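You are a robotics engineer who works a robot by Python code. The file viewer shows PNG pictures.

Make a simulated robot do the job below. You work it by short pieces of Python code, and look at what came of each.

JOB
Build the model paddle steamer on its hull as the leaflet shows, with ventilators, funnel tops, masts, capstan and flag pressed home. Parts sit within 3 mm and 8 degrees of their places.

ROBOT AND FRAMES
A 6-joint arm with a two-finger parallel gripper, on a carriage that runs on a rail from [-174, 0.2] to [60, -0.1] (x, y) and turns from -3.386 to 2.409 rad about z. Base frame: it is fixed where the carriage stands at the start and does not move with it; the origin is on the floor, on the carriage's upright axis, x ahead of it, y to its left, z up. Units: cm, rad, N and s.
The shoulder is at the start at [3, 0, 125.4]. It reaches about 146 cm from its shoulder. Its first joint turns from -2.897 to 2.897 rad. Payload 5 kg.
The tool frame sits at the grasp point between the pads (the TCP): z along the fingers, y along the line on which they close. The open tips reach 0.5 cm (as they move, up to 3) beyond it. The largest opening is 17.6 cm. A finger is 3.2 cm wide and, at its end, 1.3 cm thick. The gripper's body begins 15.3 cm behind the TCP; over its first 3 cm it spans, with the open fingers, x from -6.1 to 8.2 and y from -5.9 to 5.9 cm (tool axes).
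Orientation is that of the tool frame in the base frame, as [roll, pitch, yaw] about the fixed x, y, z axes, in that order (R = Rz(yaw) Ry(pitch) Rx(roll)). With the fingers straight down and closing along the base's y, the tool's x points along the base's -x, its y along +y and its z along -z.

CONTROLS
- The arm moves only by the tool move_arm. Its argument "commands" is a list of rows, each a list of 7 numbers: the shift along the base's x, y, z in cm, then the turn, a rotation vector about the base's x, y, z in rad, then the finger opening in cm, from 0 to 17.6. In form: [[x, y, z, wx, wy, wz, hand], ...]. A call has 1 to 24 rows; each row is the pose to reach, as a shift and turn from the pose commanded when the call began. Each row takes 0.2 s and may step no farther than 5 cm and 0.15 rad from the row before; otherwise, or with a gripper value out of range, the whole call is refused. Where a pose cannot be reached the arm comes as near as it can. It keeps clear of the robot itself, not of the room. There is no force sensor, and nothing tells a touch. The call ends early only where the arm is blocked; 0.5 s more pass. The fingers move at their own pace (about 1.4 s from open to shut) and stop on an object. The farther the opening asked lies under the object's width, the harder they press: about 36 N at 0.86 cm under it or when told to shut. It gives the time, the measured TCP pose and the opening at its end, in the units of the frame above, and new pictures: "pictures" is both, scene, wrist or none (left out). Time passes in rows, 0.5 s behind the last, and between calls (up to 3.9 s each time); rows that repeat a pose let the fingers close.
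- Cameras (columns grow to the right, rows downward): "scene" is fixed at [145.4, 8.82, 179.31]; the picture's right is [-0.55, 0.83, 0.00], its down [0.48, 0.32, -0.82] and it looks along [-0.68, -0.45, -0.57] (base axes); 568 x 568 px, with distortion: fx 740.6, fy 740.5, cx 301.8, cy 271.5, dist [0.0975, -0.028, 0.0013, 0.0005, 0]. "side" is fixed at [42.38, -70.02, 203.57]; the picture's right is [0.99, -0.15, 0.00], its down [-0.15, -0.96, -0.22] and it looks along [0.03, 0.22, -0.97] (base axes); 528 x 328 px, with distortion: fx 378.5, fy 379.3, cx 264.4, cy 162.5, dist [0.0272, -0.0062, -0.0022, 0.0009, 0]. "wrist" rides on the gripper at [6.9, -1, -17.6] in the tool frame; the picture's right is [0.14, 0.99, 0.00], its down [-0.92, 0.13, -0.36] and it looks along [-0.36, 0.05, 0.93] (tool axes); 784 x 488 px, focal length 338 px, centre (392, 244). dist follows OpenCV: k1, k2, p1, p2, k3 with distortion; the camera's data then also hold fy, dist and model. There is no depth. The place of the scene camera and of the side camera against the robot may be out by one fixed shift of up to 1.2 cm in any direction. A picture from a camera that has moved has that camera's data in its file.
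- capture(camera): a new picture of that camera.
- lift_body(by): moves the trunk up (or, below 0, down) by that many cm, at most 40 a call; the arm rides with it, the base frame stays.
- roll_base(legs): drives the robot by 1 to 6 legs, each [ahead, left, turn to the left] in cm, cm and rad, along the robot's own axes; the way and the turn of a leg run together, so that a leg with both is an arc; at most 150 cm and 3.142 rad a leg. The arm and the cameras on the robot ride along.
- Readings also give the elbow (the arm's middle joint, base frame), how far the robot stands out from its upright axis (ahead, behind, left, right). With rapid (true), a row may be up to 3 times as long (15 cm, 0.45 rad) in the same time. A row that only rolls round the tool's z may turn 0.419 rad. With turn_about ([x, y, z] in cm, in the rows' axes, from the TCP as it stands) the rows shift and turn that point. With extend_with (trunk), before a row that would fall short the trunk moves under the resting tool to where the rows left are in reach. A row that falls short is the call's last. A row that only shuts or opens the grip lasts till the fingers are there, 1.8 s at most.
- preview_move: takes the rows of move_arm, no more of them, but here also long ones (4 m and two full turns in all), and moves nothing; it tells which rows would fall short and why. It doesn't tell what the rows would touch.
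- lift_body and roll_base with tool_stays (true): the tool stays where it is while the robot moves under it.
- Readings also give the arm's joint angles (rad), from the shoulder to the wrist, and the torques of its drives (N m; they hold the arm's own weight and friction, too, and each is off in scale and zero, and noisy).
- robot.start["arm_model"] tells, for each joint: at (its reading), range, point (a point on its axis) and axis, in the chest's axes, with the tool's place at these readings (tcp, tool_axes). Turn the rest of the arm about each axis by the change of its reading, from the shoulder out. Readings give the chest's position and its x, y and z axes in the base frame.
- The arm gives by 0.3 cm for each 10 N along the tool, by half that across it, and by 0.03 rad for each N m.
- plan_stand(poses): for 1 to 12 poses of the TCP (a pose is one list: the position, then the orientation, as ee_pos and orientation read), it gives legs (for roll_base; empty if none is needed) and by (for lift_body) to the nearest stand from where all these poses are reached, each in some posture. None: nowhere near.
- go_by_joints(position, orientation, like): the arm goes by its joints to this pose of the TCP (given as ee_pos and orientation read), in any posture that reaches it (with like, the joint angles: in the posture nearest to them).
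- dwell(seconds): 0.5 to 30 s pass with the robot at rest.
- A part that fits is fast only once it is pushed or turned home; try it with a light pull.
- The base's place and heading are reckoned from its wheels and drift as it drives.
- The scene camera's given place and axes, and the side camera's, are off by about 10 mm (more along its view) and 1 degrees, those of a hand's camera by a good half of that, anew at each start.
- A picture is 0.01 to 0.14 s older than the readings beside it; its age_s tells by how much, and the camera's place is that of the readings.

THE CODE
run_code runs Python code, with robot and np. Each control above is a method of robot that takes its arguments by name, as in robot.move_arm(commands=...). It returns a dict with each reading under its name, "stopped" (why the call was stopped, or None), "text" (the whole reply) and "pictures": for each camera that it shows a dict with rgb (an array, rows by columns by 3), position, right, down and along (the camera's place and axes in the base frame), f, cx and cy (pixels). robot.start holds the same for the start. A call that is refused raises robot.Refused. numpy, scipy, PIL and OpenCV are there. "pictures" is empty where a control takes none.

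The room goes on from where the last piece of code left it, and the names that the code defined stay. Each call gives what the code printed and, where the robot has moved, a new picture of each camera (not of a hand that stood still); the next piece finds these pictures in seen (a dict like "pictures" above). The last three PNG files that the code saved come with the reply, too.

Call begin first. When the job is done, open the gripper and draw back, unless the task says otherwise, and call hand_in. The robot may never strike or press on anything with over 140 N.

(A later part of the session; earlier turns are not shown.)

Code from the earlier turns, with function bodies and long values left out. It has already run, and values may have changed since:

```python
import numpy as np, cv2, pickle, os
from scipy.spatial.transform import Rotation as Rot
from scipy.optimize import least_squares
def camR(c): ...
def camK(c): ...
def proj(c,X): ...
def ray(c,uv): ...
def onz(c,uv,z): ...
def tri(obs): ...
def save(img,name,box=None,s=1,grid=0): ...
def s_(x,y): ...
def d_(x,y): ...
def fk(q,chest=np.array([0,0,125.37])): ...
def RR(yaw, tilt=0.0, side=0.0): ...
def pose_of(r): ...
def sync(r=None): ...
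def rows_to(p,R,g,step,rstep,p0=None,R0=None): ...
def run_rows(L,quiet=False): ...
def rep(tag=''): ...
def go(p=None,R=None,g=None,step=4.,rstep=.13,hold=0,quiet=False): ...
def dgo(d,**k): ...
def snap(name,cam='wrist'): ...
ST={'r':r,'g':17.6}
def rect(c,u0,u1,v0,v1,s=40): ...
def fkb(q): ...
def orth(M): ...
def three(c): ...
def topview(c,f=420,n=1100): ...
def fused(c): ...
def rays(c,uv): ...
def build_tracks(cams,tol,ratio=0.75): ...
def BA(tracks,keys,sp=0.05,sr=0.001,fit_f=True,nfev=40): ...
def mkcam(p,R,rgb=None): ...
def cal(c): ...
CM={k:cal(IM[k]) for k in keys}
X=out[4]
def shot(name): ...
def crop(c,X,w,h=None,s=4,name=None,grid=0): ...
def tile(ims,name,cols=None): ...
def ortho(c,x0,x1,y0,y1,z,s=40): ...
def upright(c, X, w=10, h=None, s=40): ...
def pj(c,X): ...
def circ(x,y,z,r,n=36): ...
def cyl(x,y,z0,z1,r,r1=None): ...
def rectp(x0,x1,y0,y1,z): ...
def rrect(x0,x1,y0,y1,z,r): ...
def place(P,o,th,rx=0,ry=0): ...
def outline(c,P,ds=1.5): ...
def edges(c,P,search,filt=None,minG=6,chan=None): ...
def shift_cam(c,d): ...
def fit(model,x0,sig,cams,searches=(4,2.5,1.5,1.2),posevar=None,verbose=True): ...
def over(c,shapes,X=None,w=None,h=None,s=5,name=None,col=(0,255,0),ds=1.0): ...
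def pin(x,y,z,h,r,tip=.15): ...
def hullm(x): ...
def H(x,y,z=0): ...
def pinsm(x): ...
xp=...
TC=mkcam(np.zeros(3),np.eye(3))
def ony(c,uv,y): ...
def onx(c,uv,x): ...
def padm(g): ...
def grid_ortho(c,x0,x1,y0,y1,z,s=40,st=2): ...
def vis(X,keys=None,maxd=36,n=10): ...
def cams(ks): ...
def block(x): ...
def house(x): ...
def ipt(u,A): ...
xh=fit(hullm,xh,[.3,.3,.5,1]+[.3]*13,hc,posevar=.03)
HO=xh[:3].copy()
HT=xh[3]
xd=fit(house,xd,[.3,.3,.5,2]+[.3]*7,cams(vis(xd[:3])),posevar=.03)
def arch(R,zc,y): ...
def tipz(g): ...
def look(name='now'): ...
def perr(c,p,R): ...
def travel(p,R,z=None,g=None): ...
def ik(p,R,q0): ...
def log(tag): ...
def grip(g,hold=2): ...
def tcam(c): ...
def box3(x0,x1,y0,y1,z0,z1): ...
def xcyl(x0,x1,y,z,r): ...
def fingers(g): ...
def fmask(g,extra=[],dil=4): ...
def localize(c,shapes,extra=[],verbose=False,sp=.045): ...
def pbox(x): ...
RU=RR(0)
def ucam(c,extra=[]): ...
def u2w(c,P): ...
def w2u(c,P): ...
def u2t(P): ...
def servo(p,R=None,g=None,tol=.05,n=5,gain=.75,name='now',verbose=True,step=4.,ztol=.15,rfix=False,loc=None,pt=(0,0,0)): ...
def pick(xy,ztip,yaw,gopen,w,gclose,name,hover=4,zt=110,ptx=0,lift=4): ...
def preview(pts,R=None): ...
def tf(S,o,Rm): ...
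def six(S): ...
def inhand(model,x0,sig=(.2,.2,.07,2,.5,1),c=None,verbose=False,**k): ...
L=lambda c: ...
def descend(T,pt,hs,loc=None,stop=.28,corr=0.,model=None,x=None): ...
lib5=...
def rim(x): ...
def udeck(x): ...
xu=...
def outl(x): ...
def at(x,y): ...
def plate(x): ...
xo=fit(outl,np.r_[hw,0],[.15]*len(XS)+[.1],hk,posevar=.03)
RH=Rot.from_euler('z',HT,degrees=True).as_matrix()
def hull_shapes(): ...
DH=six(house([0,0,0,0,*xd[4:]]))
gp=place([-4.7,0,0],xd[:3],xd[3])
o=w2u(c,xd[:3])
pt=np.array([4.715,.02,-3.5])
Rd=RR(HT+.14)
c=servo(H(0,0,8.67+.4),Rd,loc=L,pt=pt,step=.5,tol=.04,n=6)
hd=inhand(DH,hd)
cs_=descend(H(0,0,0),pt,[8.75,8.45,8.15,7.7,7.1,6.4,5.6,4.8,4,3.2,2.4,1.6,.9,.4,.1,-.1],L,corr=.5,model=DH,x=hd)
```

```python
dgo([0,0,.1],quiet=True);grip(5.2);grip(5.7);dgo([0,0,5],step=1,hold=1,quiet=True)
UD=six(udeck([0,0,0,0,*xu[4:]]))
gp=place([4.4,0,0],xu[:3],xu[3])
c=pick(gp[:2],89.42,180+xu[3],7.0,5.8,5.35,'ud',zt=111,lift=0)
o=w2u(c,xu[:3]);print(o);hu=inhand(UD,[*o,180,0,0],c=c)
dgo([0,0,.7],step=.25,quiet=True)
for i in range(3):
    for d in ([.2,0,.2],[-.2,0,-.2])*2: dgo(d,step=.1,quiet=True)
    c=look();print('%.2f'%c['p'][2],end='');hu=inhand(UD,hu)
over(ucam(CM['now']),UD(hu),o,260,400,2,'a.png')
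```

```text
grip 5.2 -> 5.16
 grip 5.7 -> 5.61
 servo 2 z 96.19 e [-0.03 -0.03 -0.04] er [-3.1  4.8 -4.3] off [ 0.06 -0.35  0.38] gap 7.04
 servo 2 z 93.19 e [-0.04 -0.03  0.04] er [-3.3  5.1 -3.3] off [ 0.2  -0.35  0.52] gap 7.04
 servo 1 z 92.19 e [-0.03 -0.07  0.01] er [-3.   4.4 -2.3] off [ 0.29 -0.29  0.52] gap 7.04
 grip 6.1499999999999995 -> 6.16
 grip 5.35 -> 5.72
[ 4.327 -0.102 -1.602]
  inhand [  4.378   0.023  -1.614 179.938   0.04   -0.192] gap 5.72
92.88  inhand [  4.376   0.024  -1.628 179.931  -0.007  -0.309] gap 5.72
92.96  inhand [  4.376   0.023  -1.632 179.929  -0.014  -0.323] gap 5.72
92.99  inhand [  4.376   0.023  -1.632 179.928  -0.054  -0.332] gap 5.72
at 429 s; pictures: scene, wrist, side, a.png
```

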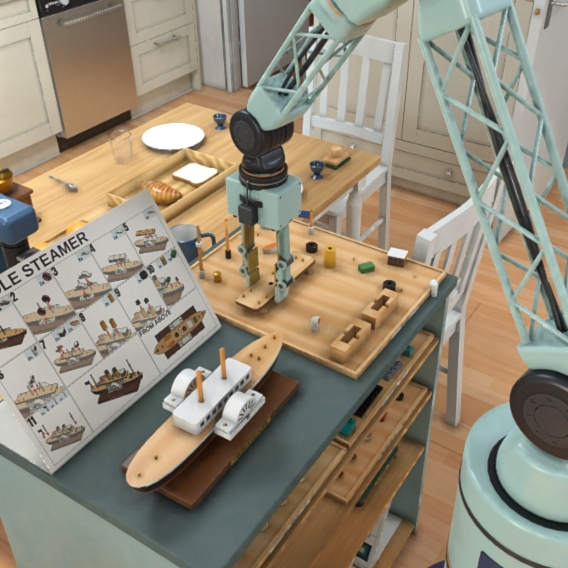

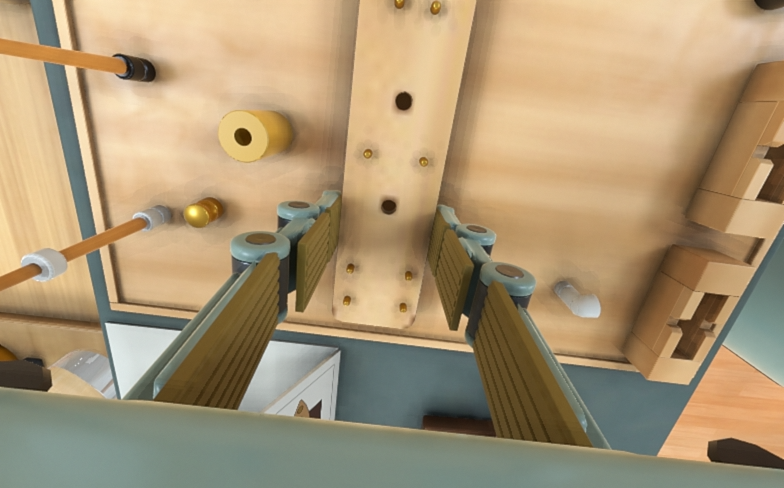

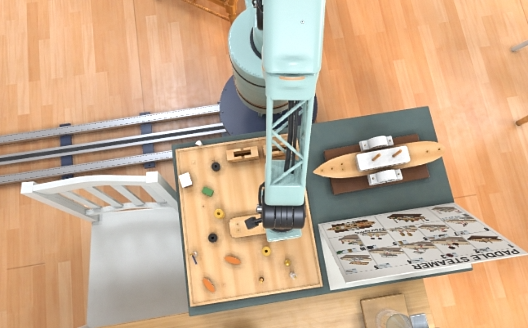

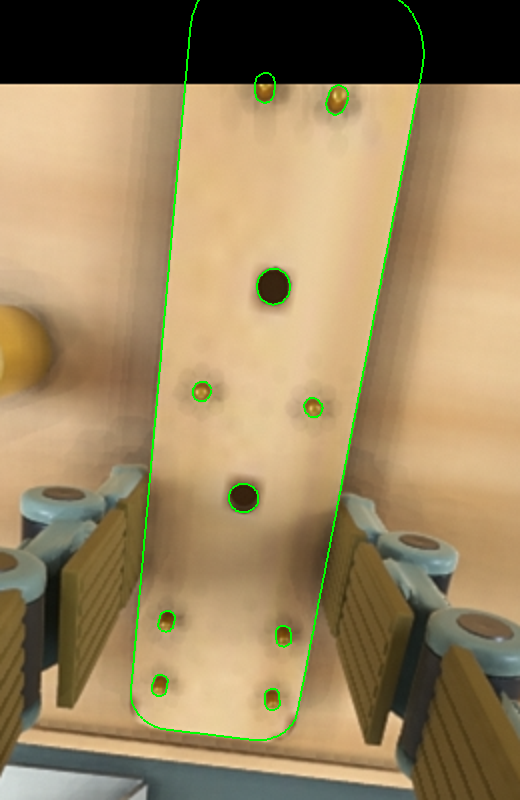

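```python
dgo([0,0,4],step=.8,quiet=True);look();hu=inhand(UD,hu);assert CM['now']['gap']>5.6
pt=np.array([4.376,.023,-2.23]);Rd=RR(180+HT+.07)
travel(H(4.376,0,8.67+2.23+2.5),Rd,108.5);look();hu=inhand(UD,hu);assert CM['now']['gap']>5.6
held=[u2t(box3(-7.4,14.3,-3,3,-2.3,-1.6))]
c=servo(H(0,0,8.67+1.5),Rd,rfix=True,loc=L,pt=pt,step=1)
c=servo(H(0,0,8.67+.4),Rd,loc=L,pt=pt,step=.5,tol=.04,n=6);hu=inhand(UD,hu);print(c['dloc'])
over(c,hull_shapes()+tf(UD(hu),c['p'],c['R']@RU.T),H(0,0,8.67),330,380,2,'a.png')
if np.abs(c['e'][:2]).max()<.06 and np.abs(hu[:2]-pt[:2]).max()<.05:
    cs_=descend(H(0,0,2.4),pt,np.array([8.75,8.45,8.15,7.7,7.1,6.4,5.6,4.8,4,3.3,2.8,2.5,2.3])-2.4,L,corr=.5,model=UD,x=hu)
```

```text
inhand [  4.354   0.021  -1.725 179.881  -0.256  -0.72 ] gap 5.72
  inhand [  4.376   0.023  -1.575 179.971   0.208  -0.136] gap 5.72
 servo 4 z 104.72 e [ 0.04 -0.   -0.06] er [ 2.9 -3.1 -3.1] off [ 0.32 -0.21  0.52] gap 5.72
 servo 2 z 103.62 e [ 0.02 -0.   -0.07] er [ 3.  -3.3 -3.4] off [ 0.16 -0.29  0.52] gap 5.72
  inhand [  4.373   0.029  -1.557 179.971   0.154  -0.026] gap 5.72
[-0.017  0.044 -0.096]
  h 6.35 real 6.31 e [ 0.02  0.   -0.04] er [ 3.2 -3.2 -2.9] gap 5.72 part [ 0.03 -0.    6.98] hand [  4.37   0.03  -1.56 179.97   0.14  -0.06]
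  h 6.05 real 6.00 e [ 0.05 -0.04 -0.05] er [ 3.3 -2.7 -3.5] gap 5.72 part [ 0.05 -0.04  6.66] hand [  4.38   0.03  -1.57 179.97   0.08  -0.11]
  h 5.75 real 5.70 e [ 0.04 -0.02 -0.05] er [ 2.6 -3.4 -3. ] gap 5.72 part [ 0.04 -0.02  6.35] hand [  4.38   0.02  -1.58 179.96   0.15  -0.14]
  h 5.30 real 5.30 e [-0.04 -0.04 -0.  ] er [ 3.4 -3.  -3.6] gap 5.72 part [-0.03 -0.04  5.95] hand [  4.37   0.02  -1.58 179.96   0.2   -0.1 ]
  h 4.70 real 4.79 e [-0.04 -0.03  0.09] er [ 3.1 -3.5 -4. ] gap 5.72 part [-0.04 -0.03  5.42] hand [  4.38   0.02  -1.59 179.96   0.23  -0.19]
  h 4.00 real 3.94 e [-0.05 -0.01 -0.06] er [ 2.9 -3.6 -3.7] gap 5.72 part [-0.05 -0.01  4.56] hand [  4.38   0.02  -1.6  179.96   0.18  -0.21]
  h 3.20 real 3.19 e [-0.06  0.04 -0.01] er [ 2.8 -5.1 -3.4] gap 5.72 part [-0.06  0.03  3.84] hand [  4.37   0.03  -1.57 179.96  -0.06  -0.06]
  h 2.40 real 2.23 e [-0.05 -0.01 -0.17] er [-0.5 -5.5 -1. ] gap 5.72 part [-0.06 -0.02  2.89] hand [  4.38   0.03  -1.56 179.97  -0.16  -0.04]
  h 1.60 real 1.43 e [-0.03 -0.03 -0.17] er [-0.6 -6.  -0.8] gap 5.72 part [-0.04 -0.04  2.11] hand [  4.38   0.03  -1.55 179.96   0.    -0.04]
  h 0.90 real 0.88 e [-0.04 -0.01 -0.02] er [-0.2 -6.4 -1. ] gap 5.72 part [-0.05 -0.02  1.56] hand [  4.38   0.03  -1.55 179.95   0.17  -0.01]
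  h 0.40 real 0.42 e [-0.01 -0.04  0.02] er [-2.2 -6.7 -1.2] gap 5.72 part [-0.02 -0.05  1.09] hand [  4.38   0.03  -1.56 179.99   0.23  -0.07]
  h 0.10 real 0.10 e [-0.01 -0.04  0.  ] er [-0.9 -6.1 -1. ] gap 5.72 part [-0.02 -0.05  0.78] hand [  4.38   0.03  -1.56 180.     0.32   0.04]
  h -0.10 real 0.05 e [ 0.   -0.05  0.15] er [-0.3 -0.7 -2.6] gap 5.72 part [-0.   -0.05  0.73] hand [  4.38   0.03  -1.55 179.98   0.22   0.1 ]
  contact
at 452 s; pictures: scene, wrist, side, a.png
```

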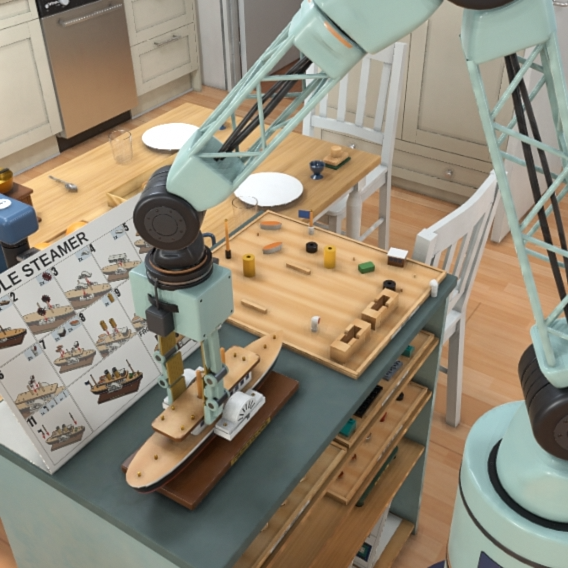

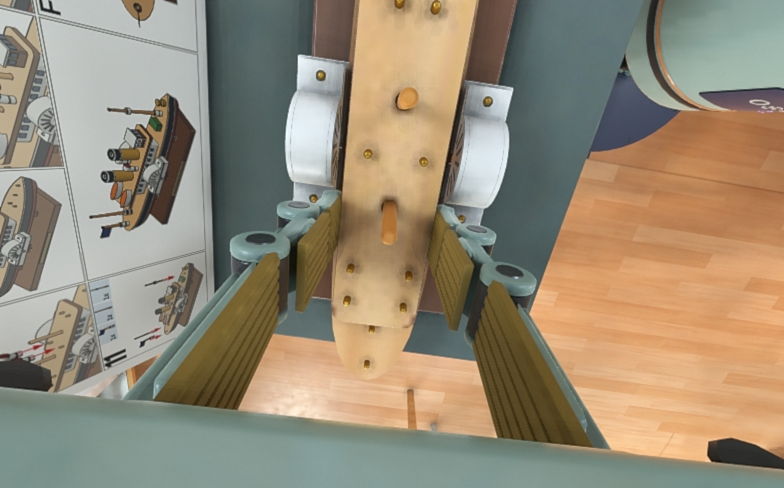

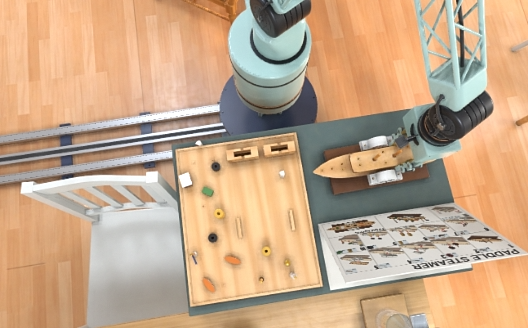

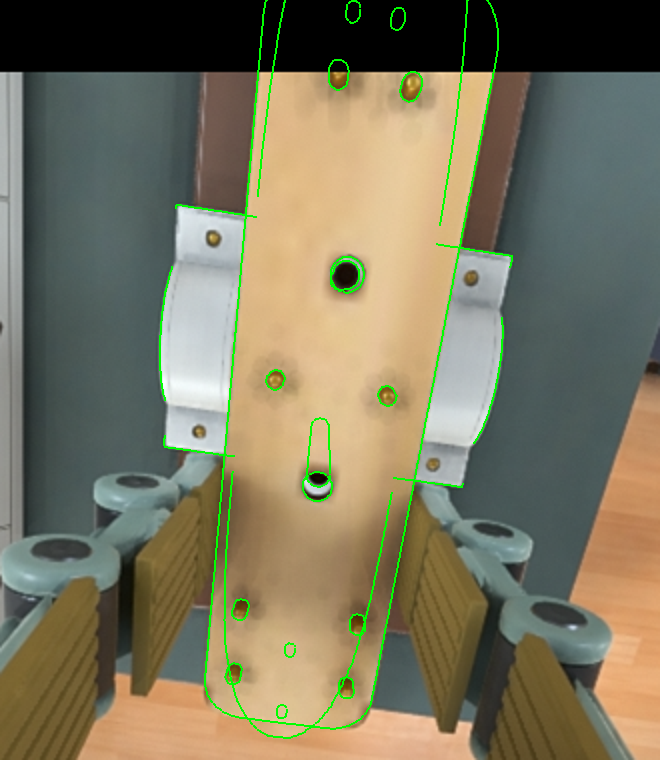

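```python
dgo([0,0,.15],quiet=True);grip(6.15);grip(6.8);dgo([0,0,5],step=1,hold=1,quiet=True);dgo([0,0,4],quiet=True);go(g=17.6,quiet=True)
for i,(p,R) in enumerate([([84,-50,106],RR(180)),([81,-50,107],RR(90)),([81,-47,107],RR(90,15)),([80,-50,106],RR(0)),([72,-50,107],RR(0,-15)),([74,-50,107],RR(90)),([72,-50,106],RR(180,20))]):
    go(p,R,hold=2,quiet=True);look('k%d'%i)
kc=cams(['k%d'%i for i in range(7)])
def ship(x):
    S=tf([q for q in udeck([0,0,0,0,*xu[4:]]) if isinstance(q,tuple)],HO+RH@x[:3],Rot.from_euler('xyz',[x[4],x[5],HT+x[3]],degrees=True).as_matrix())
    return S+hull_shapes()
xs=fit(ship,[0,0,3.1,0,0,0],[.2,.2,.2,1,1,1],kc,posevar=.04);print(fit.d)
go([50,-49,108],RR(180,20),quiet=True);go([47,-48.7,97],RR(180,45),hold=2,quiet=True);look('va0')
go([48,-48.7,106],RR(180,20),quiet=True);go([50,-48,104],RR(240,20),quiet=True);go([51,-51,100],RR(262,30),hold=2,quiet=True);look('va1')
go([50,-48,106],RR(240,0),quiet=True)
tile([save(upright(CM[k],[52.2,-48.6,90.5],5,6,110),None) for k in ('va0','va1')],'a.png')
```

```text
grip 6.15 -> 6.08
 grip 6.8 -> 6.78
fit [ 0.044 -0.057  3.159 -0.116 -0.09   0.091] 
 sd [0.003 0.002 0.006 0.013 0.095 0.036] n 7995 med 0.18
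[[-0.033  0.01   0.004  0.05   0.022 -0.031]
 [ 0.061 -0.013  0.037 -0.169  0.029 -0.005]
 [ 0.015 -0.012  0.03  -0.022  0.104  0.117]
 [ 0.039 -0.005  0.005  0.009  0.01  -0.114]
 [-0.009  0.018  0.005 -0.004  0.027 -0.03 ]
 [-0.019  0.024 -0.025 -0.14   0.084  0.058]
 [-0.021 -0.039  0.003 -0.061  0.04  -0.02 ]]
STOPPED t: 481.0
ee_pos: [50.67, -49.19, 101.67]
orientation: [3.102, 0.432, -1.92]
finger_gap: 17.55
joint angles: [1.766, 0.375, 0.0, 1.998, 0.031, 1.201, -3.005]
joint torques: [2.2, -40.94, -0.11, -16.08, 0.38, 1.62, -0.59]
elbow: [53.87, -27.54, 162.63]
out of reach, approached as far as the arm can: row 3 (row 3: joint 6 at its end (1 is at the shoulder); short by 1.2 cm and 0.105 rad)
joints allow a turn about the tool's z of: [5.934, 0.0]
trunk travel left (down, up): [-0.3, 34.7]
robot x, y, heading: [55.76, -0.07, 0.016]
stands out: [27.1, 253.2, 33.9, 69.1]
chest position: [56.0, -0.0, 103.63]
chest axes: [[1.0, 0.0094, 0.0001], [-0.0094, 1.0, -0.0002], [-0.0001, 0.0002, 1.0]]
Traceback (most recent call last):
  File "code52", line 10, in <module>
    go([48,-48.7,106],RR(180,20),quiet=True);go([50,-48,104],RR(240,20),quiet=True);go([51,-51,100],RR(262,30),hold=2,quiet=True);look('va1')
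                                                                                    ~~^^^^^^^^^^^^^^^^^^^^^^^^^^^^^^^^^^^^^^^^^^^
RuntimeError: stopped
at 481 s; pictures: scene, wrist, side
```

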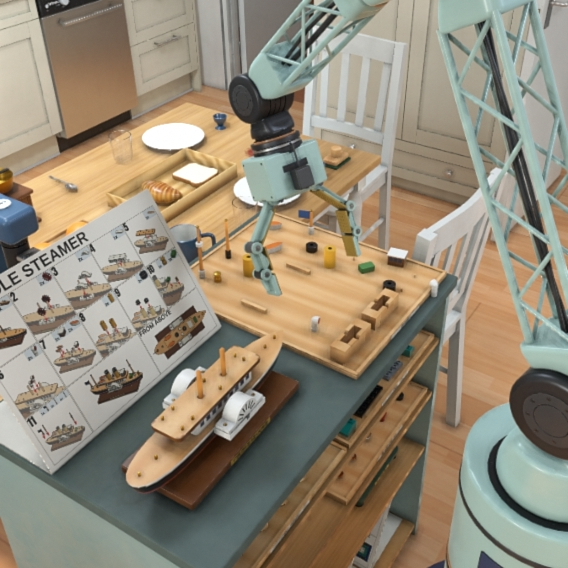

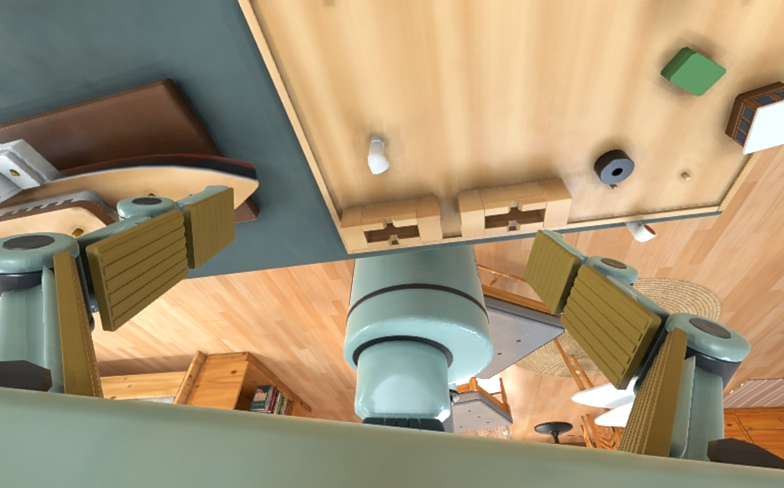

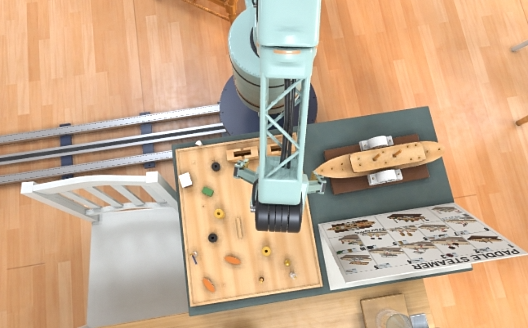

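```python
look('va1');go([50,-48,106],RR(200,0),quiet=True)
lib5+=r'''
def j1_of(p): return -np.degrees(np.arctan2(p[1],p[0]-59.0))+.54
def travel(p,R,z=None,g=None):
    z=z or 110;p=np.array(p,float);g=ST['g'] if g is None else g
    q=ST['p'].copy();L=[]
    if q[2]<z: q[2]=z;L+=rows_to(q,ST['R'],ST['g'],3,.13)
    j=ST['r']['joint angles'];ya=180.5-np.degrees(j[0]+j[6])
    y0=np.degrees(np.arctan2(ST['R'][1,0],ST['R'][0,0]));y0+=360*np.round((ya-y0)/360)
    y1=np.degrees(np.arctan2(R[1,0],R[0,0]));y1+=360*np.round((180.5-j1_of(p)-y1)/360)
    assert abs(180.5-j1_of(p)-y1)<170,'wrist limit'
    top=np.array([p[0],p[1],max(z,p[2])]);mid=(q+top)/2
    d=mid[:2]-[59,0];mid[:2]=np.array([59,0])+d*max(1,(46 if z>105 else 39)/np.linalg.norm(d));Rm=RR((y0+y1)/2)
    L+=rows_to(mid,Rm,g,4,.13,q,ST['R'])+rows_to(top,R,g,4,.13,mid,Rm)
    if p[2]<top[2]: L+=[L[-1]]+rows_to(p,R,g,3,.13,top,R)
    ST['wantR']=R;ST['dp']=np.zeros(3);ST['dr']=np.zeros(3)
    return run_rows(L,True)
'''
exec(lib5)
def hull_shapes():
    S=hullm(xh);S=[(S[i][0],{'filt':lambda X,c:(X[:,2]>HO[2]-.05)&(np.abs(X[:,0]-HO[0])>4.5)&(np.abs(X[:,1]-HO[1])>4.5)}) for i in (0,4)]
    S+=[(place(pin(sg*3.0,0,3.1,5.57,.379,.3),HO,HT),{'filt':lambda X,c:X[:,2]>HO[2]+3.5}) for sg in (1,-1)]
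    O=outl(xo)[0][0]
    return S+pinsm(xp)+pbox([*H(0.02,5.12,.5),HT])[3:]+pbox([*H(0.0,-5.12,.5),HT])[3:]+[(O,{'filt':lambda X,c:(X[:,0]<HO[0]-11)|(X[:,0]>HO[0]+13)})]
xs=fit(ship,[0,0,3.1,0,0,0],[.2,.2,.2,1,1,1],kc,posevar=.04);print(fit.d)
tile([over(c,ship(xs),H(0,0,3),380,300,2) for c in (fit.cams[0],fit.cams[1])],'b.png')
tile([save(upright(CM[k],[52.2,-48.6,90.5],5,6,110),None) for k in ('va0','va1')],'a.png')
```

```text
fit [ 0.042 -0.056  3.148 -0.107 -0.092  0.089] 
 sd [0.003 0.002 0.006 0.014 0.096 0.037] n 6710 med 0.17
[[-0.039  0.018 -0.014  0.017  0.011 -0.026]
 [ 0.058 -0.025  0.036 -0.11   0.034  0.021]
 [ 0.017 -0.011  0.014 -0.041  0.121  0.127]
 [ 0.043 -0.003 -0.015  0.003  0.034 -0.103]
 [-0.007  0.018 -0.015 -0.002  0.041 -0.022]
 [-0.021  0.014 -0.022 -0.09   0.092  0.082]
 [-0.012 -0.042 -0.017 -0.052  0.058 -0.01 ]]
at 483 s; pictures: scene, wrist, side, b.png, a.png
```

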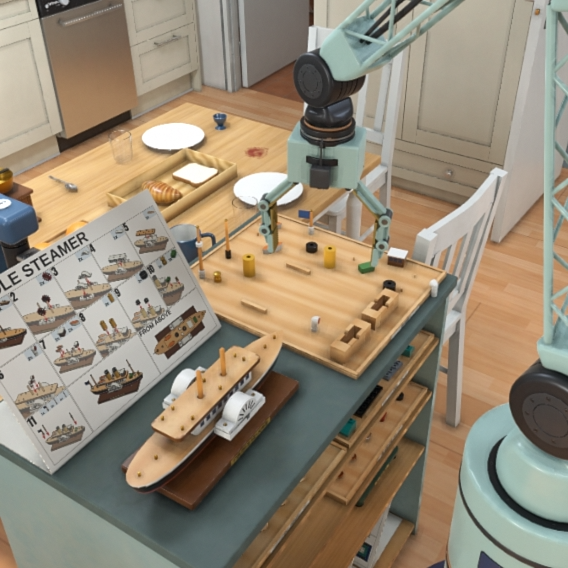

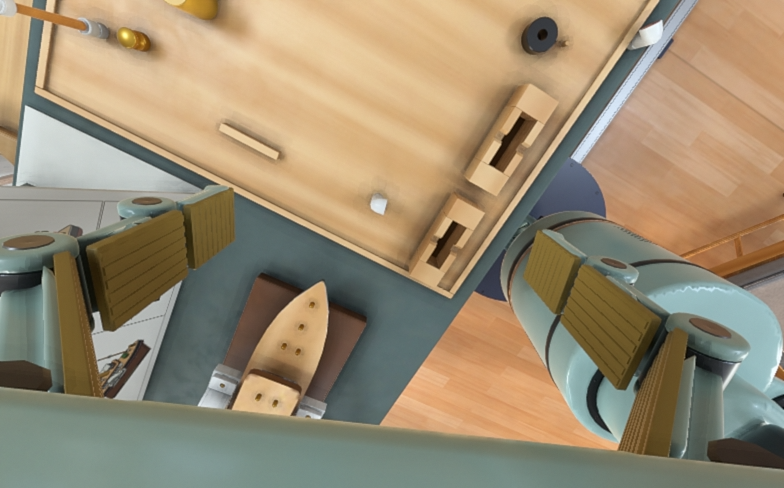

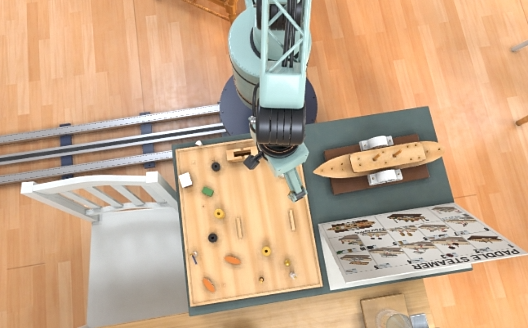

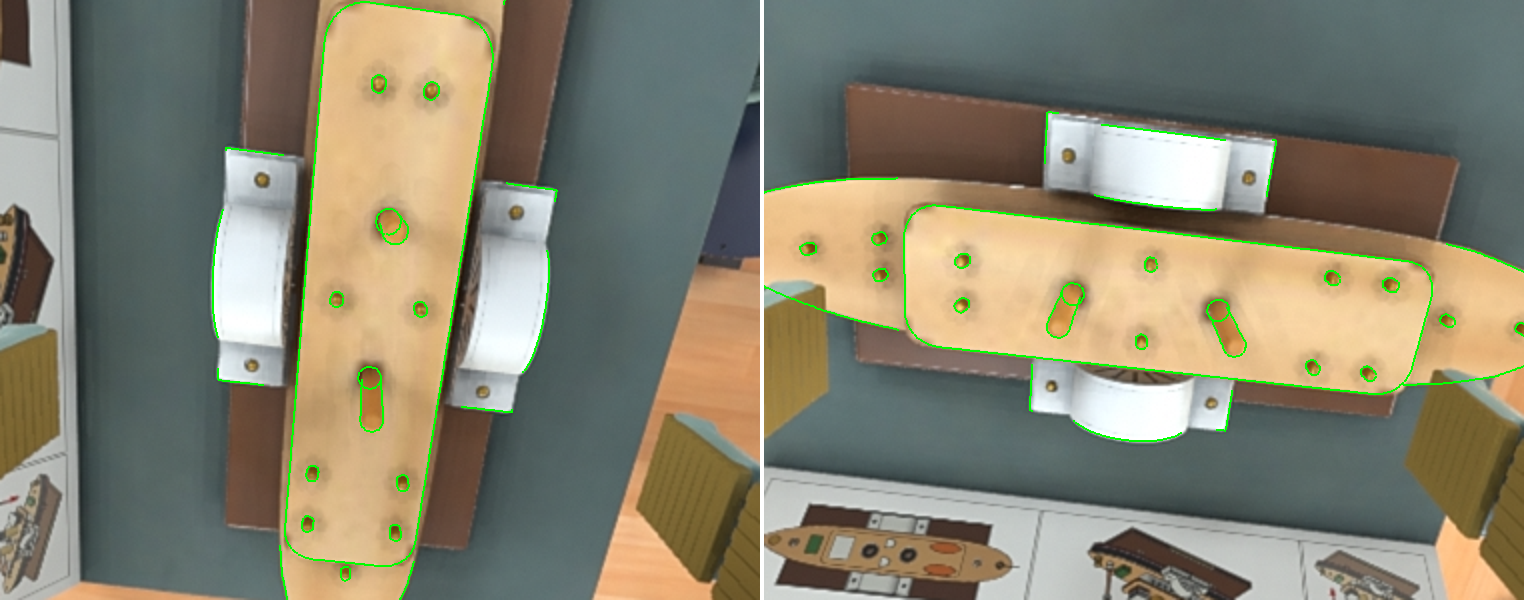

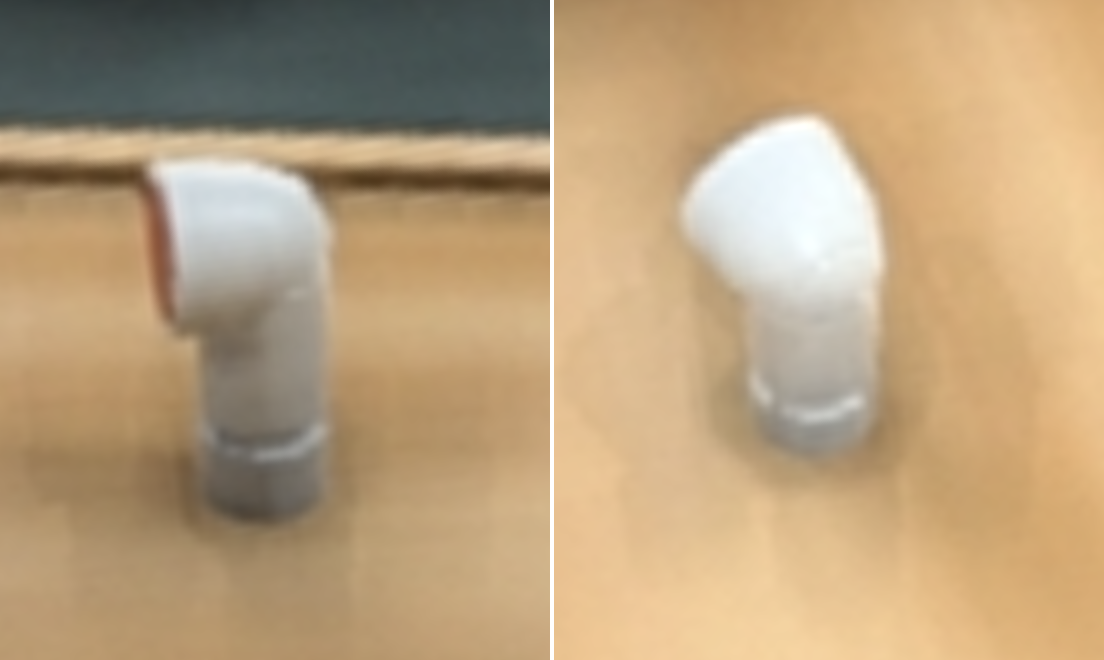

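```python
DO=HO+RH@xs[:3];DT=HT+xs[3]
def Dk(x,y,z=0): return place([x,y,z],DO,DT)
def caps(g,guess):
    c=CM['g%g'%g];im=c['rgb'].astype(float);out=[]
    for u in guess:
        x0,y0=int(u[0]),int(u[1]);w=im[y0-14:y0+15,x0-28:x0+29];m=((w[...,1]-w[...,0])<8)&(w.mean(2)<135)
        n,lab=cv2.connectedComponents(cv2.morphologyEx(m.astype(np.uint8),cv2.MORPH_OPEN,np.ones((3,3))));k=lab[14,28];yy,xx=np.nonzero(lab==k);out.append((xx.mean()+x0-28,yy.mean()+y0-14))
    return out
obs={17.6:caps(17.6,[(146,201),(609,262),(28,241),(709,326)]),5:caps(5,[(305,205),(469,227),(272,240),(500,270)])};print(obs)
for k in (0,2):
    f=lambda v:np.concatenate([pj(TC,[v[0],s*(g/2+v[1])-.03,tipz(g)-v[2]])[0]-obs[g][k+(s>0)] for g in obs for s in (-1,1)])
    s=least_squares(f,[1.8,1.6,5]);print(s.x,s.fun)
def xcirc(x,z,r,n=32):
    a=np.arange(n)*2*np.pi/n;return np.c_[np.full(n,x),r*np.cos(a),z+r*np.sin(a)]
def vent_local(d,c=None):
    rs,a,zc,rm,a2,r2,a3,r3=d
    cowl=np.r_[xcirc(a,zc,rm),xcirc(a2,zc,r2),xcirc(a3,zc,r3),circ(0,0,zc-.3,rs)]
    return [(cyl(0,0,0,zc,rs),{'filt':lambda X,c:(X[:,2]<1.5)&~hidden(X,c,cowl),'minG':3}),(cowl,{'filt':lambda X,c:(X[:,2]>zc-.25)|(X[:,0]>.75),'minG':4})]
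def tf(S,o,Rm):
    out=[]
    for q in S:
        P,op=q if isinstance(q,tuple) else (q,{});op=dict(op)
        if op.get('filt'): op['filt']=(lambda f:lambda X,c:f((X-o)@Rm,{'position':(c['position']-o)@Rm}))(op['filt'])
        out.append((P@Rm.T+o,op))
    return out
def hidden(X,c,P,mg=.06):
    a=P.mean(0)-c['position'];a/=np.linalg.norm(a);r=np.cross(a,[.3,.9,.1]);r/=np.linalg.norm(r);d=np.cross(a,r);B=np.array([r,d,a]);D=np.linalg.norm(P.mean(0)-c['position'])
    f=lambda Q:(lambda Y:(Y[:,:2]/Y[:,2:]*D*100).astype(np.float32))((Q-c['position'])@B.T)
    h=cv2.convexHull(f(P));return np.array([cv2.pointPolygonTest(h,(float(u[0]),float(u[1])),True)>-mg*100 for u in f(X)],bool)
def vent(x): return tf(vent_local(x[4:]),np.array(x[:3]),Rot.from_euler('z',x[3],degrees=True).as_matrix())
ks=['va0','va1','u1','u13','dh_b','dhb','udb','w1a','w1c','pb1c','t7','t0']
for k in ks: CM[k]['mask']=fmask(CM[k]['gap'])
X,e=tri([(CM['va0'],pj(upright(CM['va0'],[52.2,-48.6,90.5],5,6,110),np.zeros((1,3)))[0])]*0+[(upright(CM['va0'],[52.2,-48.6,90.5],5,6,110),(263,470)),(upright(CM['va1'],[52.2,-48.6,90.5],5,6,110),(258,400))]);print(X,e)
xv=fit(vent,[X[0],X[1],88.92,100,.57,1.0,2.7,.76,.2,.68,-.5,.35],[.2,.2,.05,10,.1,.2,.3,.1,.1,.1,.1,.1],cams(ks),posevar=.04,searches=(5,4,2.5,1.5,1.2))
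tile([over(c,vent(xv),[*xv[:2],90.7],80,80,4) for c in fit.cams],'a.png',4)
```

```text
{17.6: [(np.float64(145.9748427672956), np.float64(200.38364779874215)), (np.float64(614.3032258064516), np.float64(262.8)), (np.float64(27.709486166007906), np.float64(241.70750988142294)), (np.float64(709.8100436681223), np.float64(326.3930131004367))], 5: [(np.float64(304.92063492063494), np.float64(205.34126984126985)), (np.float64(469.1904761904762), np.float64(226.8095238095238)), (np.float64(270.1277258566978), np.float64(239.25856697819316)), (np.float64(499.6847826086956), np.float64(269.8097826086956))]}
[1.74 1.78 4.42] [-0.056 -0.044 -0.061 -0.219  0.507 -0.16   0.453  0.573]
[1.721 1.908 9.375] [ 0.483 -0.241  0.391  0.486  0.033  0.326  0.247 -0.418]
Traceback (most recent call last):
  File "code54", line 32, in <module>
    for k in ks: CM[k]['mask']=fmask(CM[k]['gap'])
                                     ~~~~~^^^^^^^
KeyError: 'gap'
at 483 s; pictures: none, as the robot has not moved
```

```python
for k in CM: CM[k].setdefault('gap',17.6)
for k in ks: CM[k]['mask']=fmask(CM[k]['gap'])
X,e=tri([(upright(CM['va0'],[52.2,-48.6,90.5],5,6,110),(263,470)),(upright(CM['va1'],[52.2,-48.6,90.5],5,6,110),(258,400))]);print(X,e)
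xv=fit(vent,[X[0],X[1],88.92,100,.57,1.0,2.7,.76,.2,.68,-.5,.35],[.2,.2,.05,10,.1,.2,.3,.1,.1,.1,.1,.1],cams(ks),posevar=.04,searches=(5,4,2.5,1.5,1.2))
tile([over(c,vent(xv),[*xv[:2],90.7],80,80,4) for c in fit.cams],'a.png',4)
```

```text
[ 52.072 -48.479  89.063] [0.015, 0.015]
fit [ 52.093 -48.471  88.925 102.543   0.6     0.885   2.672   0.79    0.074   0.706  -0.415   0.481] 
 sd [0.017 0.015 0.03  0.429 0.005 0.008 0.019 0.006 0.033 0.009 0.015 0.014] n 738 med 0.14
at 483 s; pictures: a.png
```

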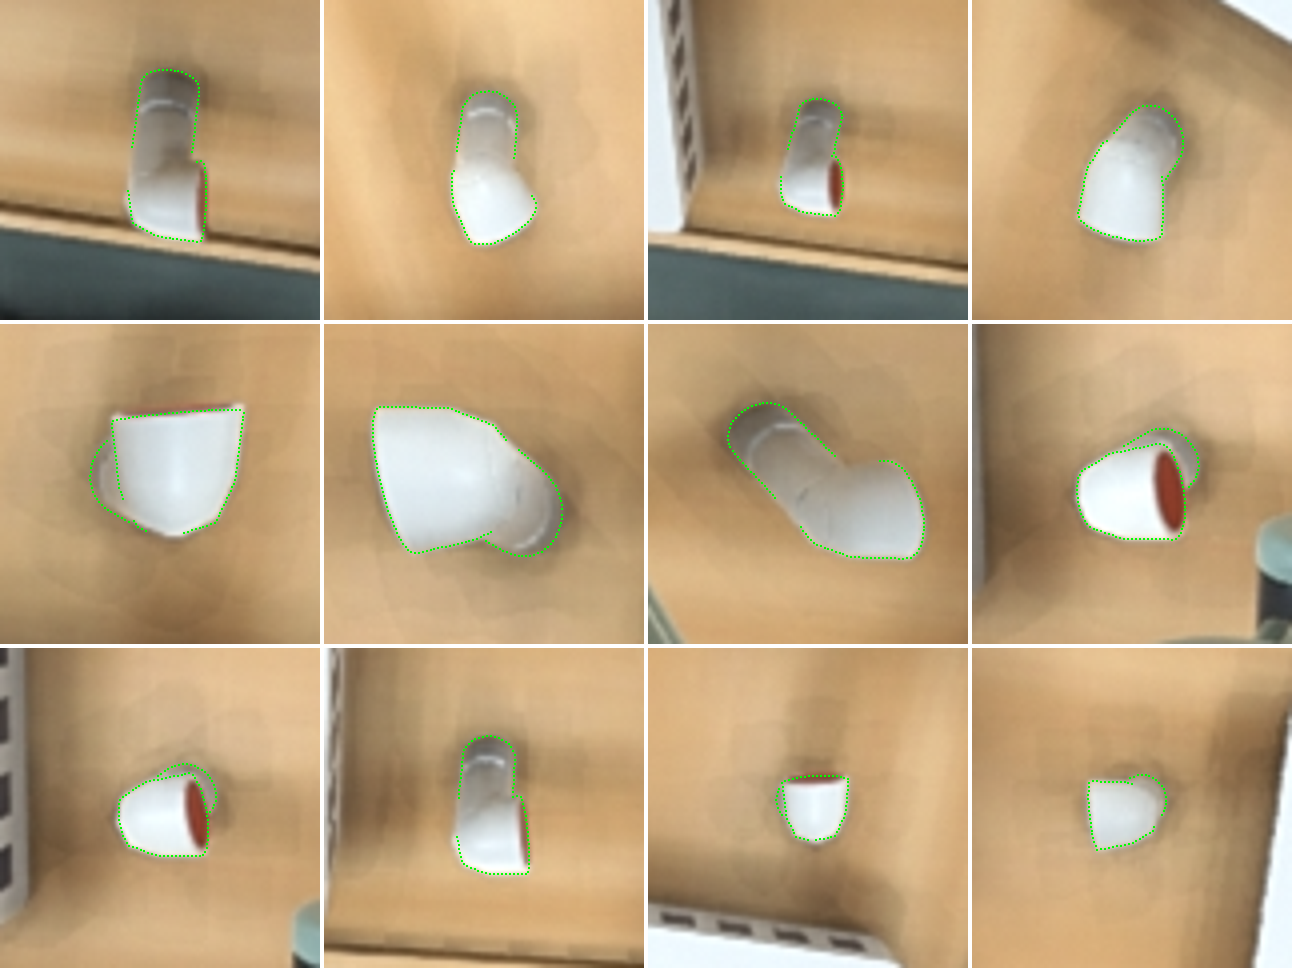

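```python
lib5+=r'''
def fingers(g):
    t=tipz(g);h=g/2;S=[]
    for s in (1,-1):
        L=[box3(-1.6,1.6,h,h+1.3,t-4.3,t),xcyl(-1.75,1.75,h+1.78,t-4.42,1.03),box3(-1.6,1.6,h+.1,h+1.9,t-9.3,t-4.5),xcyl(-1.75,1.75,h+1.9,t-9.38,1.15),np.r_[rectp(-1.75,1.75,h+.6,h+2.9,t-9.5),rectp(-1.75,1.75,2.2,5.4,-16)]]
        S+=[P*[1,s,1]+[0,-.03,0] for P in L]
    return S
def pick(xy,ztip,yaw,gopen,w,gclose,name,hover=4,zt=108,pt=(0,.03),lift=4,loc=None):
    R=RR(yaw);z=ztip+tipz(w);pt=(pt[0],pt[1],0)
    travel(np.r_[xy,z+hover+1.5]-R@RU.T@np.array(pt,float),R,zt,gopen)
    servo([*xy,z+hover],R,rfix=True,tol=.08,pt=pt,n=4,loc=loc)
    servo([*xy,z+1],step=1.0,tol=.06,pt=pt,n=3,loc=loc)
    servo([*xy,z],step=.5,tol=.05,ztol=.12,name=name+'a',pt=pt,n=5,loc=loc)
    if gopen>w+.75: grip(w+.35)
    grip(gclose)
    c=look(name+'b')
    if loc: c=CM[name+'b']=loc(c)
    CM['now']=c
    return c
def jiggle(model,x,n=2,sig=(.2,.2,.07,3,2,2)):
    dgo([0,0,.5],step=.2,quiet=True)
    for i in range(n):
        for d in ([.2,0,.2],[-.2,0,-.2]): dgo(d,step=.1,quiet=True)
        c=look();x=inhand(model,x,sig=sig)
    return x
'''
exec(lib5)
VL=vent_local(xv[4:]);VT=six(VL)
c=pick(xv[:2],xv[2]+1.6,xv[3]-90,2.6,1.49,1.1,'va',pt=(.85,-.115))
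o=w2u(c,xv[:3]);print(o);hv=inhand(VT,[*o,90,0,0],sig=(.2,.2,.07,3,2,2))
im1=over(ucam(c),VT(hv),o+[0,0,1.5],110,110,6)
hv=jiggle(VT,hv)
tile([im1,over(ucam(CM['now']),VT(hv),o+[0,0,1.5],110,110,6)],'a.png')
```

```text
servo 2 z 97.21 e [-0.06  0.08 -0.05] er [ 0.2 -3.8 -0.3] off [0.19 0.19 0.15] gap 2.59
 servo 2 z 94.21 e [-0.02  0.01 -0.04] er [ 0.6 -4.5 -0.9] off [0.09 0.09 0.24] gap 2.59
 servo 4 z 93.21 e [ 0.08 -0.04 -0.01] er [ 0.4 -3.1 -0.2] off [0.11 0.14 0.24] gap 2.59
 grip 1.8399999999999999 -> 1.81
 grip 1.1 -> 1.49
[ 0.778 -0.039 -4.273]
  inhand [ 0.731 -0.091 -4.279 90.712  1.156  0.661] gap 1.49
  inhand [ 0.724 -0.091 -4.276 90.459  1.137  0.096] gap 1.49
  inhand [ 0.728 -0.095 -4.276 90.596  1.123  0.011] gap 1.49
at 505 s; pictures: scene, wrist, side, a.png
```

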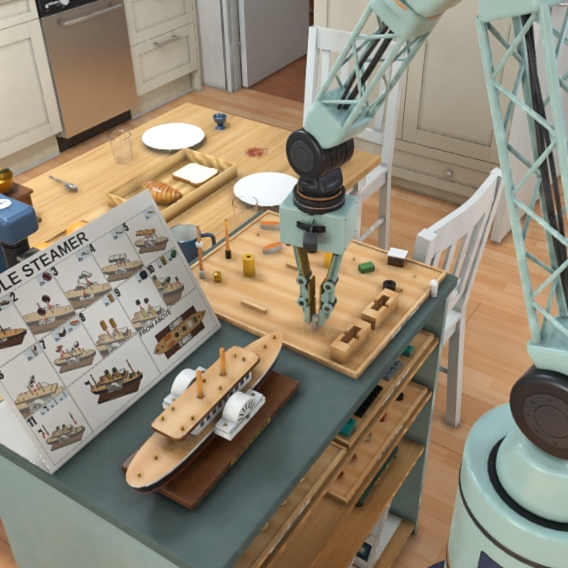

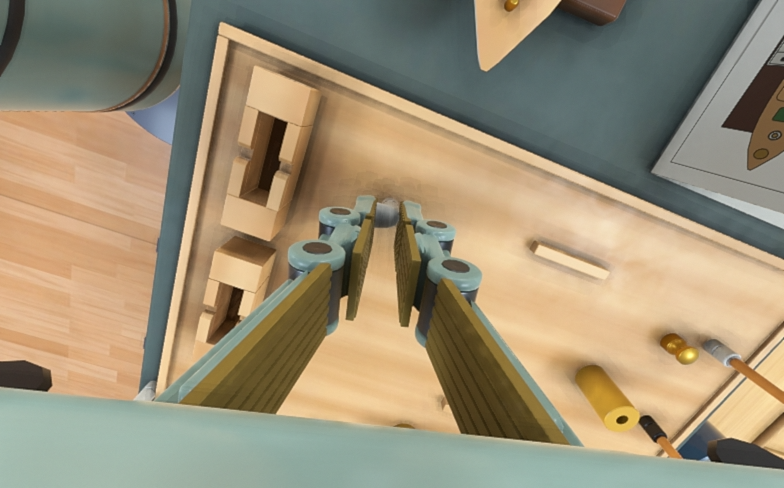

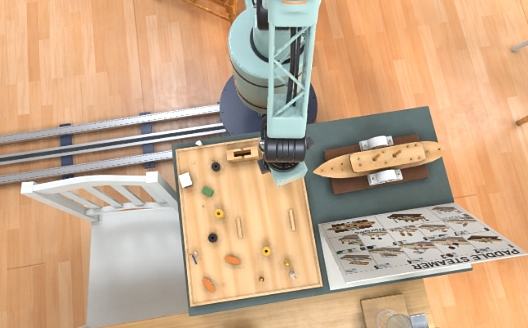

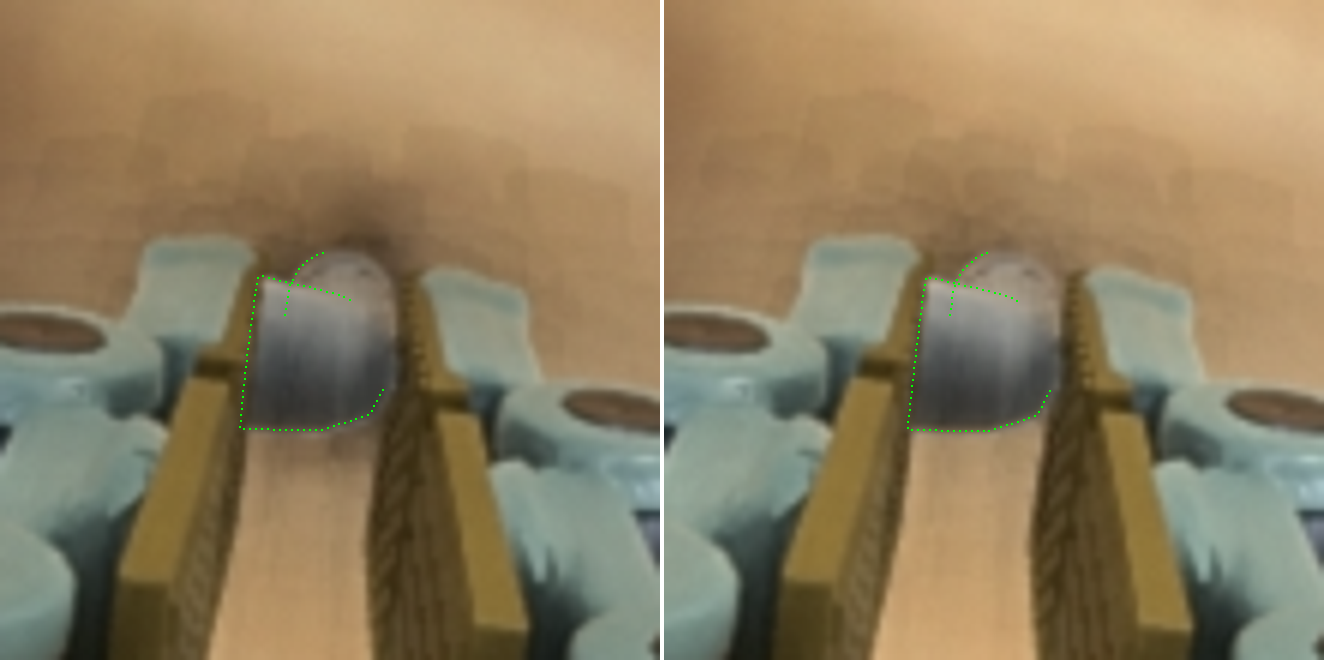

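```python
def vent_local(d):
    rs,a,zc,rm,a2,r2,a3,r3=d
    cowl=np.r_[xcirc(a,zc,rm),xcirc(a2,zc,r2),xcirc(a3,zc,r3),circ(0,0,zc-.3,rs)]
    return [(cyl(0,0,0,zc,rs),{'filt':lambda X,c:(X[:,2]<1.5)&~hidden(X,c,cowl[:96],.03),'minG':3}),(cowl,{'filt':lambda X,c:(X[:,2]>zc-.25)|(X[:,0]>.75),'minG':4})]
VL=vent_local(xv[4:]);VT=six(VL)
dgo([0,0,3],step=.6,quiet=True);look();assert CM['now']['gap']>1.4
Rv=RR(90+DT)
travel([66,-55,109],Rv,109);c=look()
hv=inhand(VT,[.76,-.1,-4.28,90,0,0],sig=(.2,.2,.05,3,.6,.6));im1=over(ucam(c),VT(hv),hv[:3]+[0,0,1.5],80,80,8)
hv2=inhand(VT,[.76,-.1,-4.28,90,0,0],sig=(.2,.2,.05,3,3,3))
def ship_shapes(): return ship(xs)
held=[u2t(box3(-.2,1.7,-.8,.8,-4.3,-.8))]
L=lambda c:localize(c,ship_shapes(),held)
pt=hv[:3].copy()
go(Dk(0,-1.6,7.5)-Rv@RU.T@pt,Rv,quiet=True)
c=servo(Dk(0,-1.6,4.5),Rv,rfix=True,loc=L,pt=pt,step=1);print(c['dloc'])
tile([im1,over(c,ship_shapes(),Dk(0,-1.6,2),260,213,3)],'a.png')
```

```text
inhand [ 0.732 -0.1   -4.271 89.913 -0.259 -0.164] gap 1.49
  inhand [ 0.746 -0.104 -4.275 89.636 -0.473 -0.68 ] gap 1.49
 servo 4 z 102.20 e [-0.   -0.03  0.05] er [-2.5 -5.9 -3.3] off [0.1  0.04 0.23] gap 1.49
[-0.005  0.011  0.019]
at 516 s; pictures: scene, wrist, side, a.png
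```

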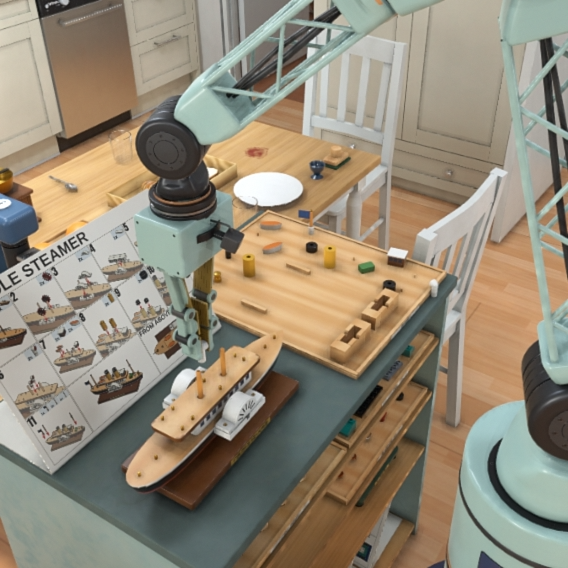

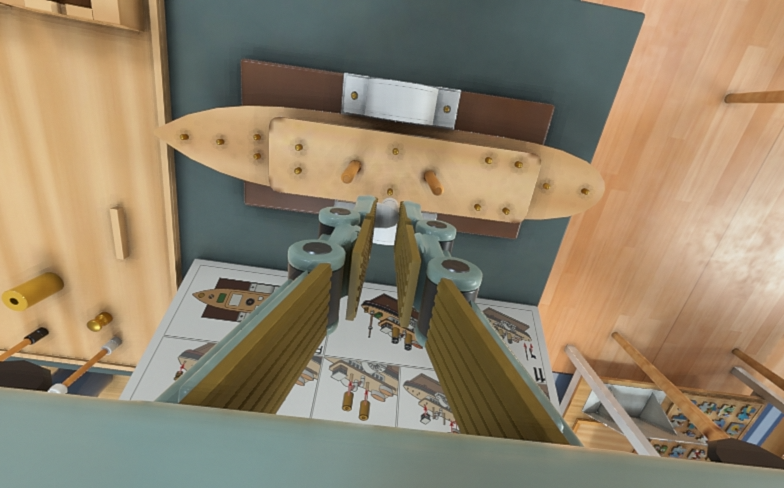

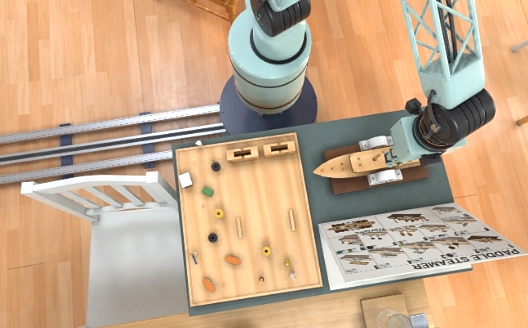

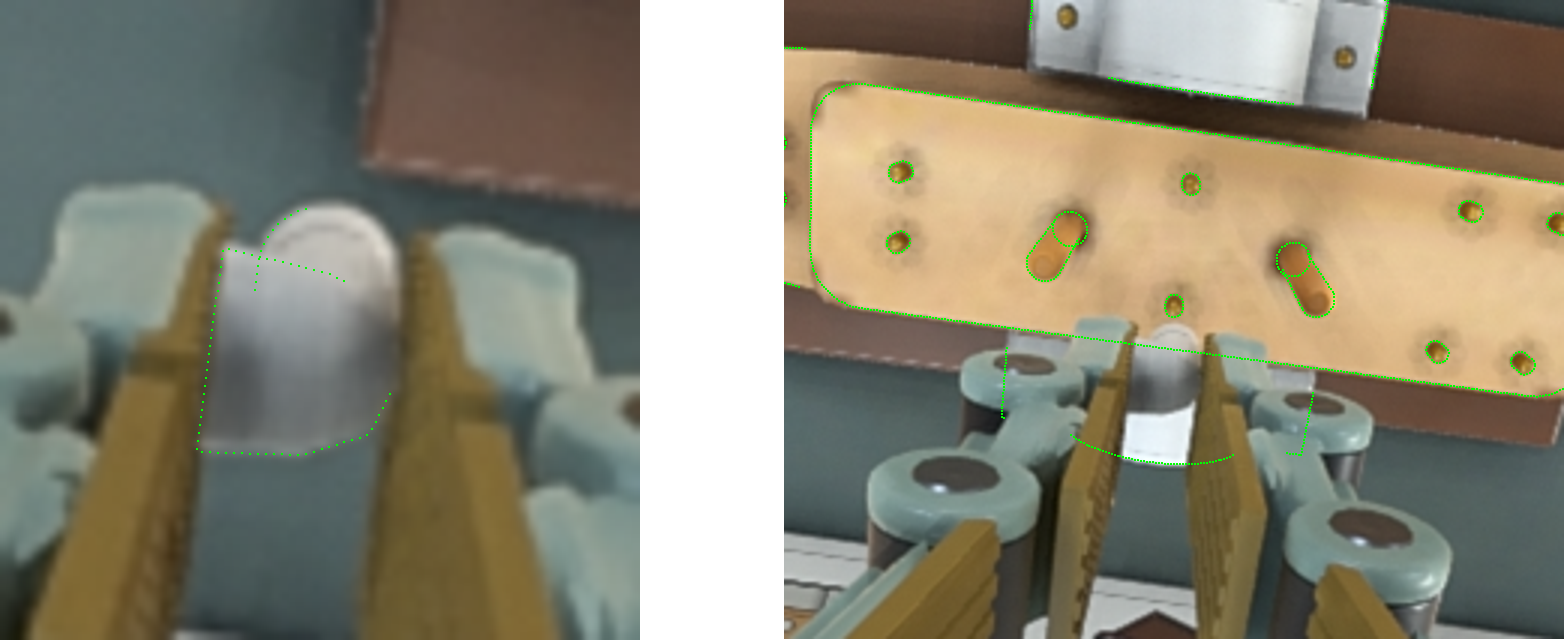

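```python
lib5+=r'''
def tf(S,o,Rm):
    out=[]
    for q in S:
        P,op=q if isinstance(q,tuple) else (q,{});op=dict(op)
        if op.get('filt'): op['filt']=(lambda f:lambda X,c:f((X-o)@Rm,{'position':(c['position']-o)@Rm}))(op['filt'])
        out.append((P@Rm.T+o,op))
    return out
'''
exec(lib5)
dgo([0,0,0],quiet=True)
go(Dk(0,-1.6,7.5)-Rv@RU.T@pt+ST['dp'],quiet=True);dgo([-10,-4,0],hold=1,quiet=True);c=look('va_dark')
hv=inhand(VT,[.76,-.1,-4.28,90,0,0],sig=(.2,.2,.05,3,.6,.6));im1=over(ucam(c),VT(hv),hv[:3]+[0,0,1.5],80,80,8)
hv2=inhand(VT,[.76,-.1,-4.28,90,0,0],sig=(.2,.2,.05,3,3,3))
pt=hv[:3].copy();dgo([10,4,0],quiet=True)
c=servo(Dk(0,-1.6,4.0),Rv,loc=L,pt=pt,step=1,tol=.07)
c=servo(Dk(0,-1.6,2.2),Rv,loc=L,pt=pt,step=.6,tol=.07)
c=servo(Dk(0,-1.6,1.05),Rv,loc=L,pt=pt,step=.4,tol=.04,n=7);inhand(VT,hv,sig=(.2,.2,.05,3,.6,.6))
tile([im1,over(c,ship_shapes(),Dk(0,-1.6,2),213,213,3)],'a.png')
```

```text
inhand [ 0.736 -0.099 -4.284 88.959  0.352  0.122] gap 1.49
  inhand [ 0.733 -0.105 -4.279 89.39   0.565  0.254] gap 1.49
 servo 1 z 101.70 e [0.02 0.02 0.03] er [-4.4 -3.8 -0.4] off [0.19 0.04 0.23] gap 1.49
 servo 1 z 99.90 e [-0.01  0.02 -0.01] er [-4.5 -4.7 -0.5] off [0.09 0.04 0.23] gap 1.49
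 servo 2 z 98.75 e [ 0.01  0.01 -0.  ] er [-4.9 -4.1 -0.4] off [0.11 0.14 0.23] gap 1.49
  inhand [ 0.734 -0.109 -4.281 88.451  0.265 -0.044] gap 1.49
at 526 s; pictures: scene, wrist, side, a.png
```

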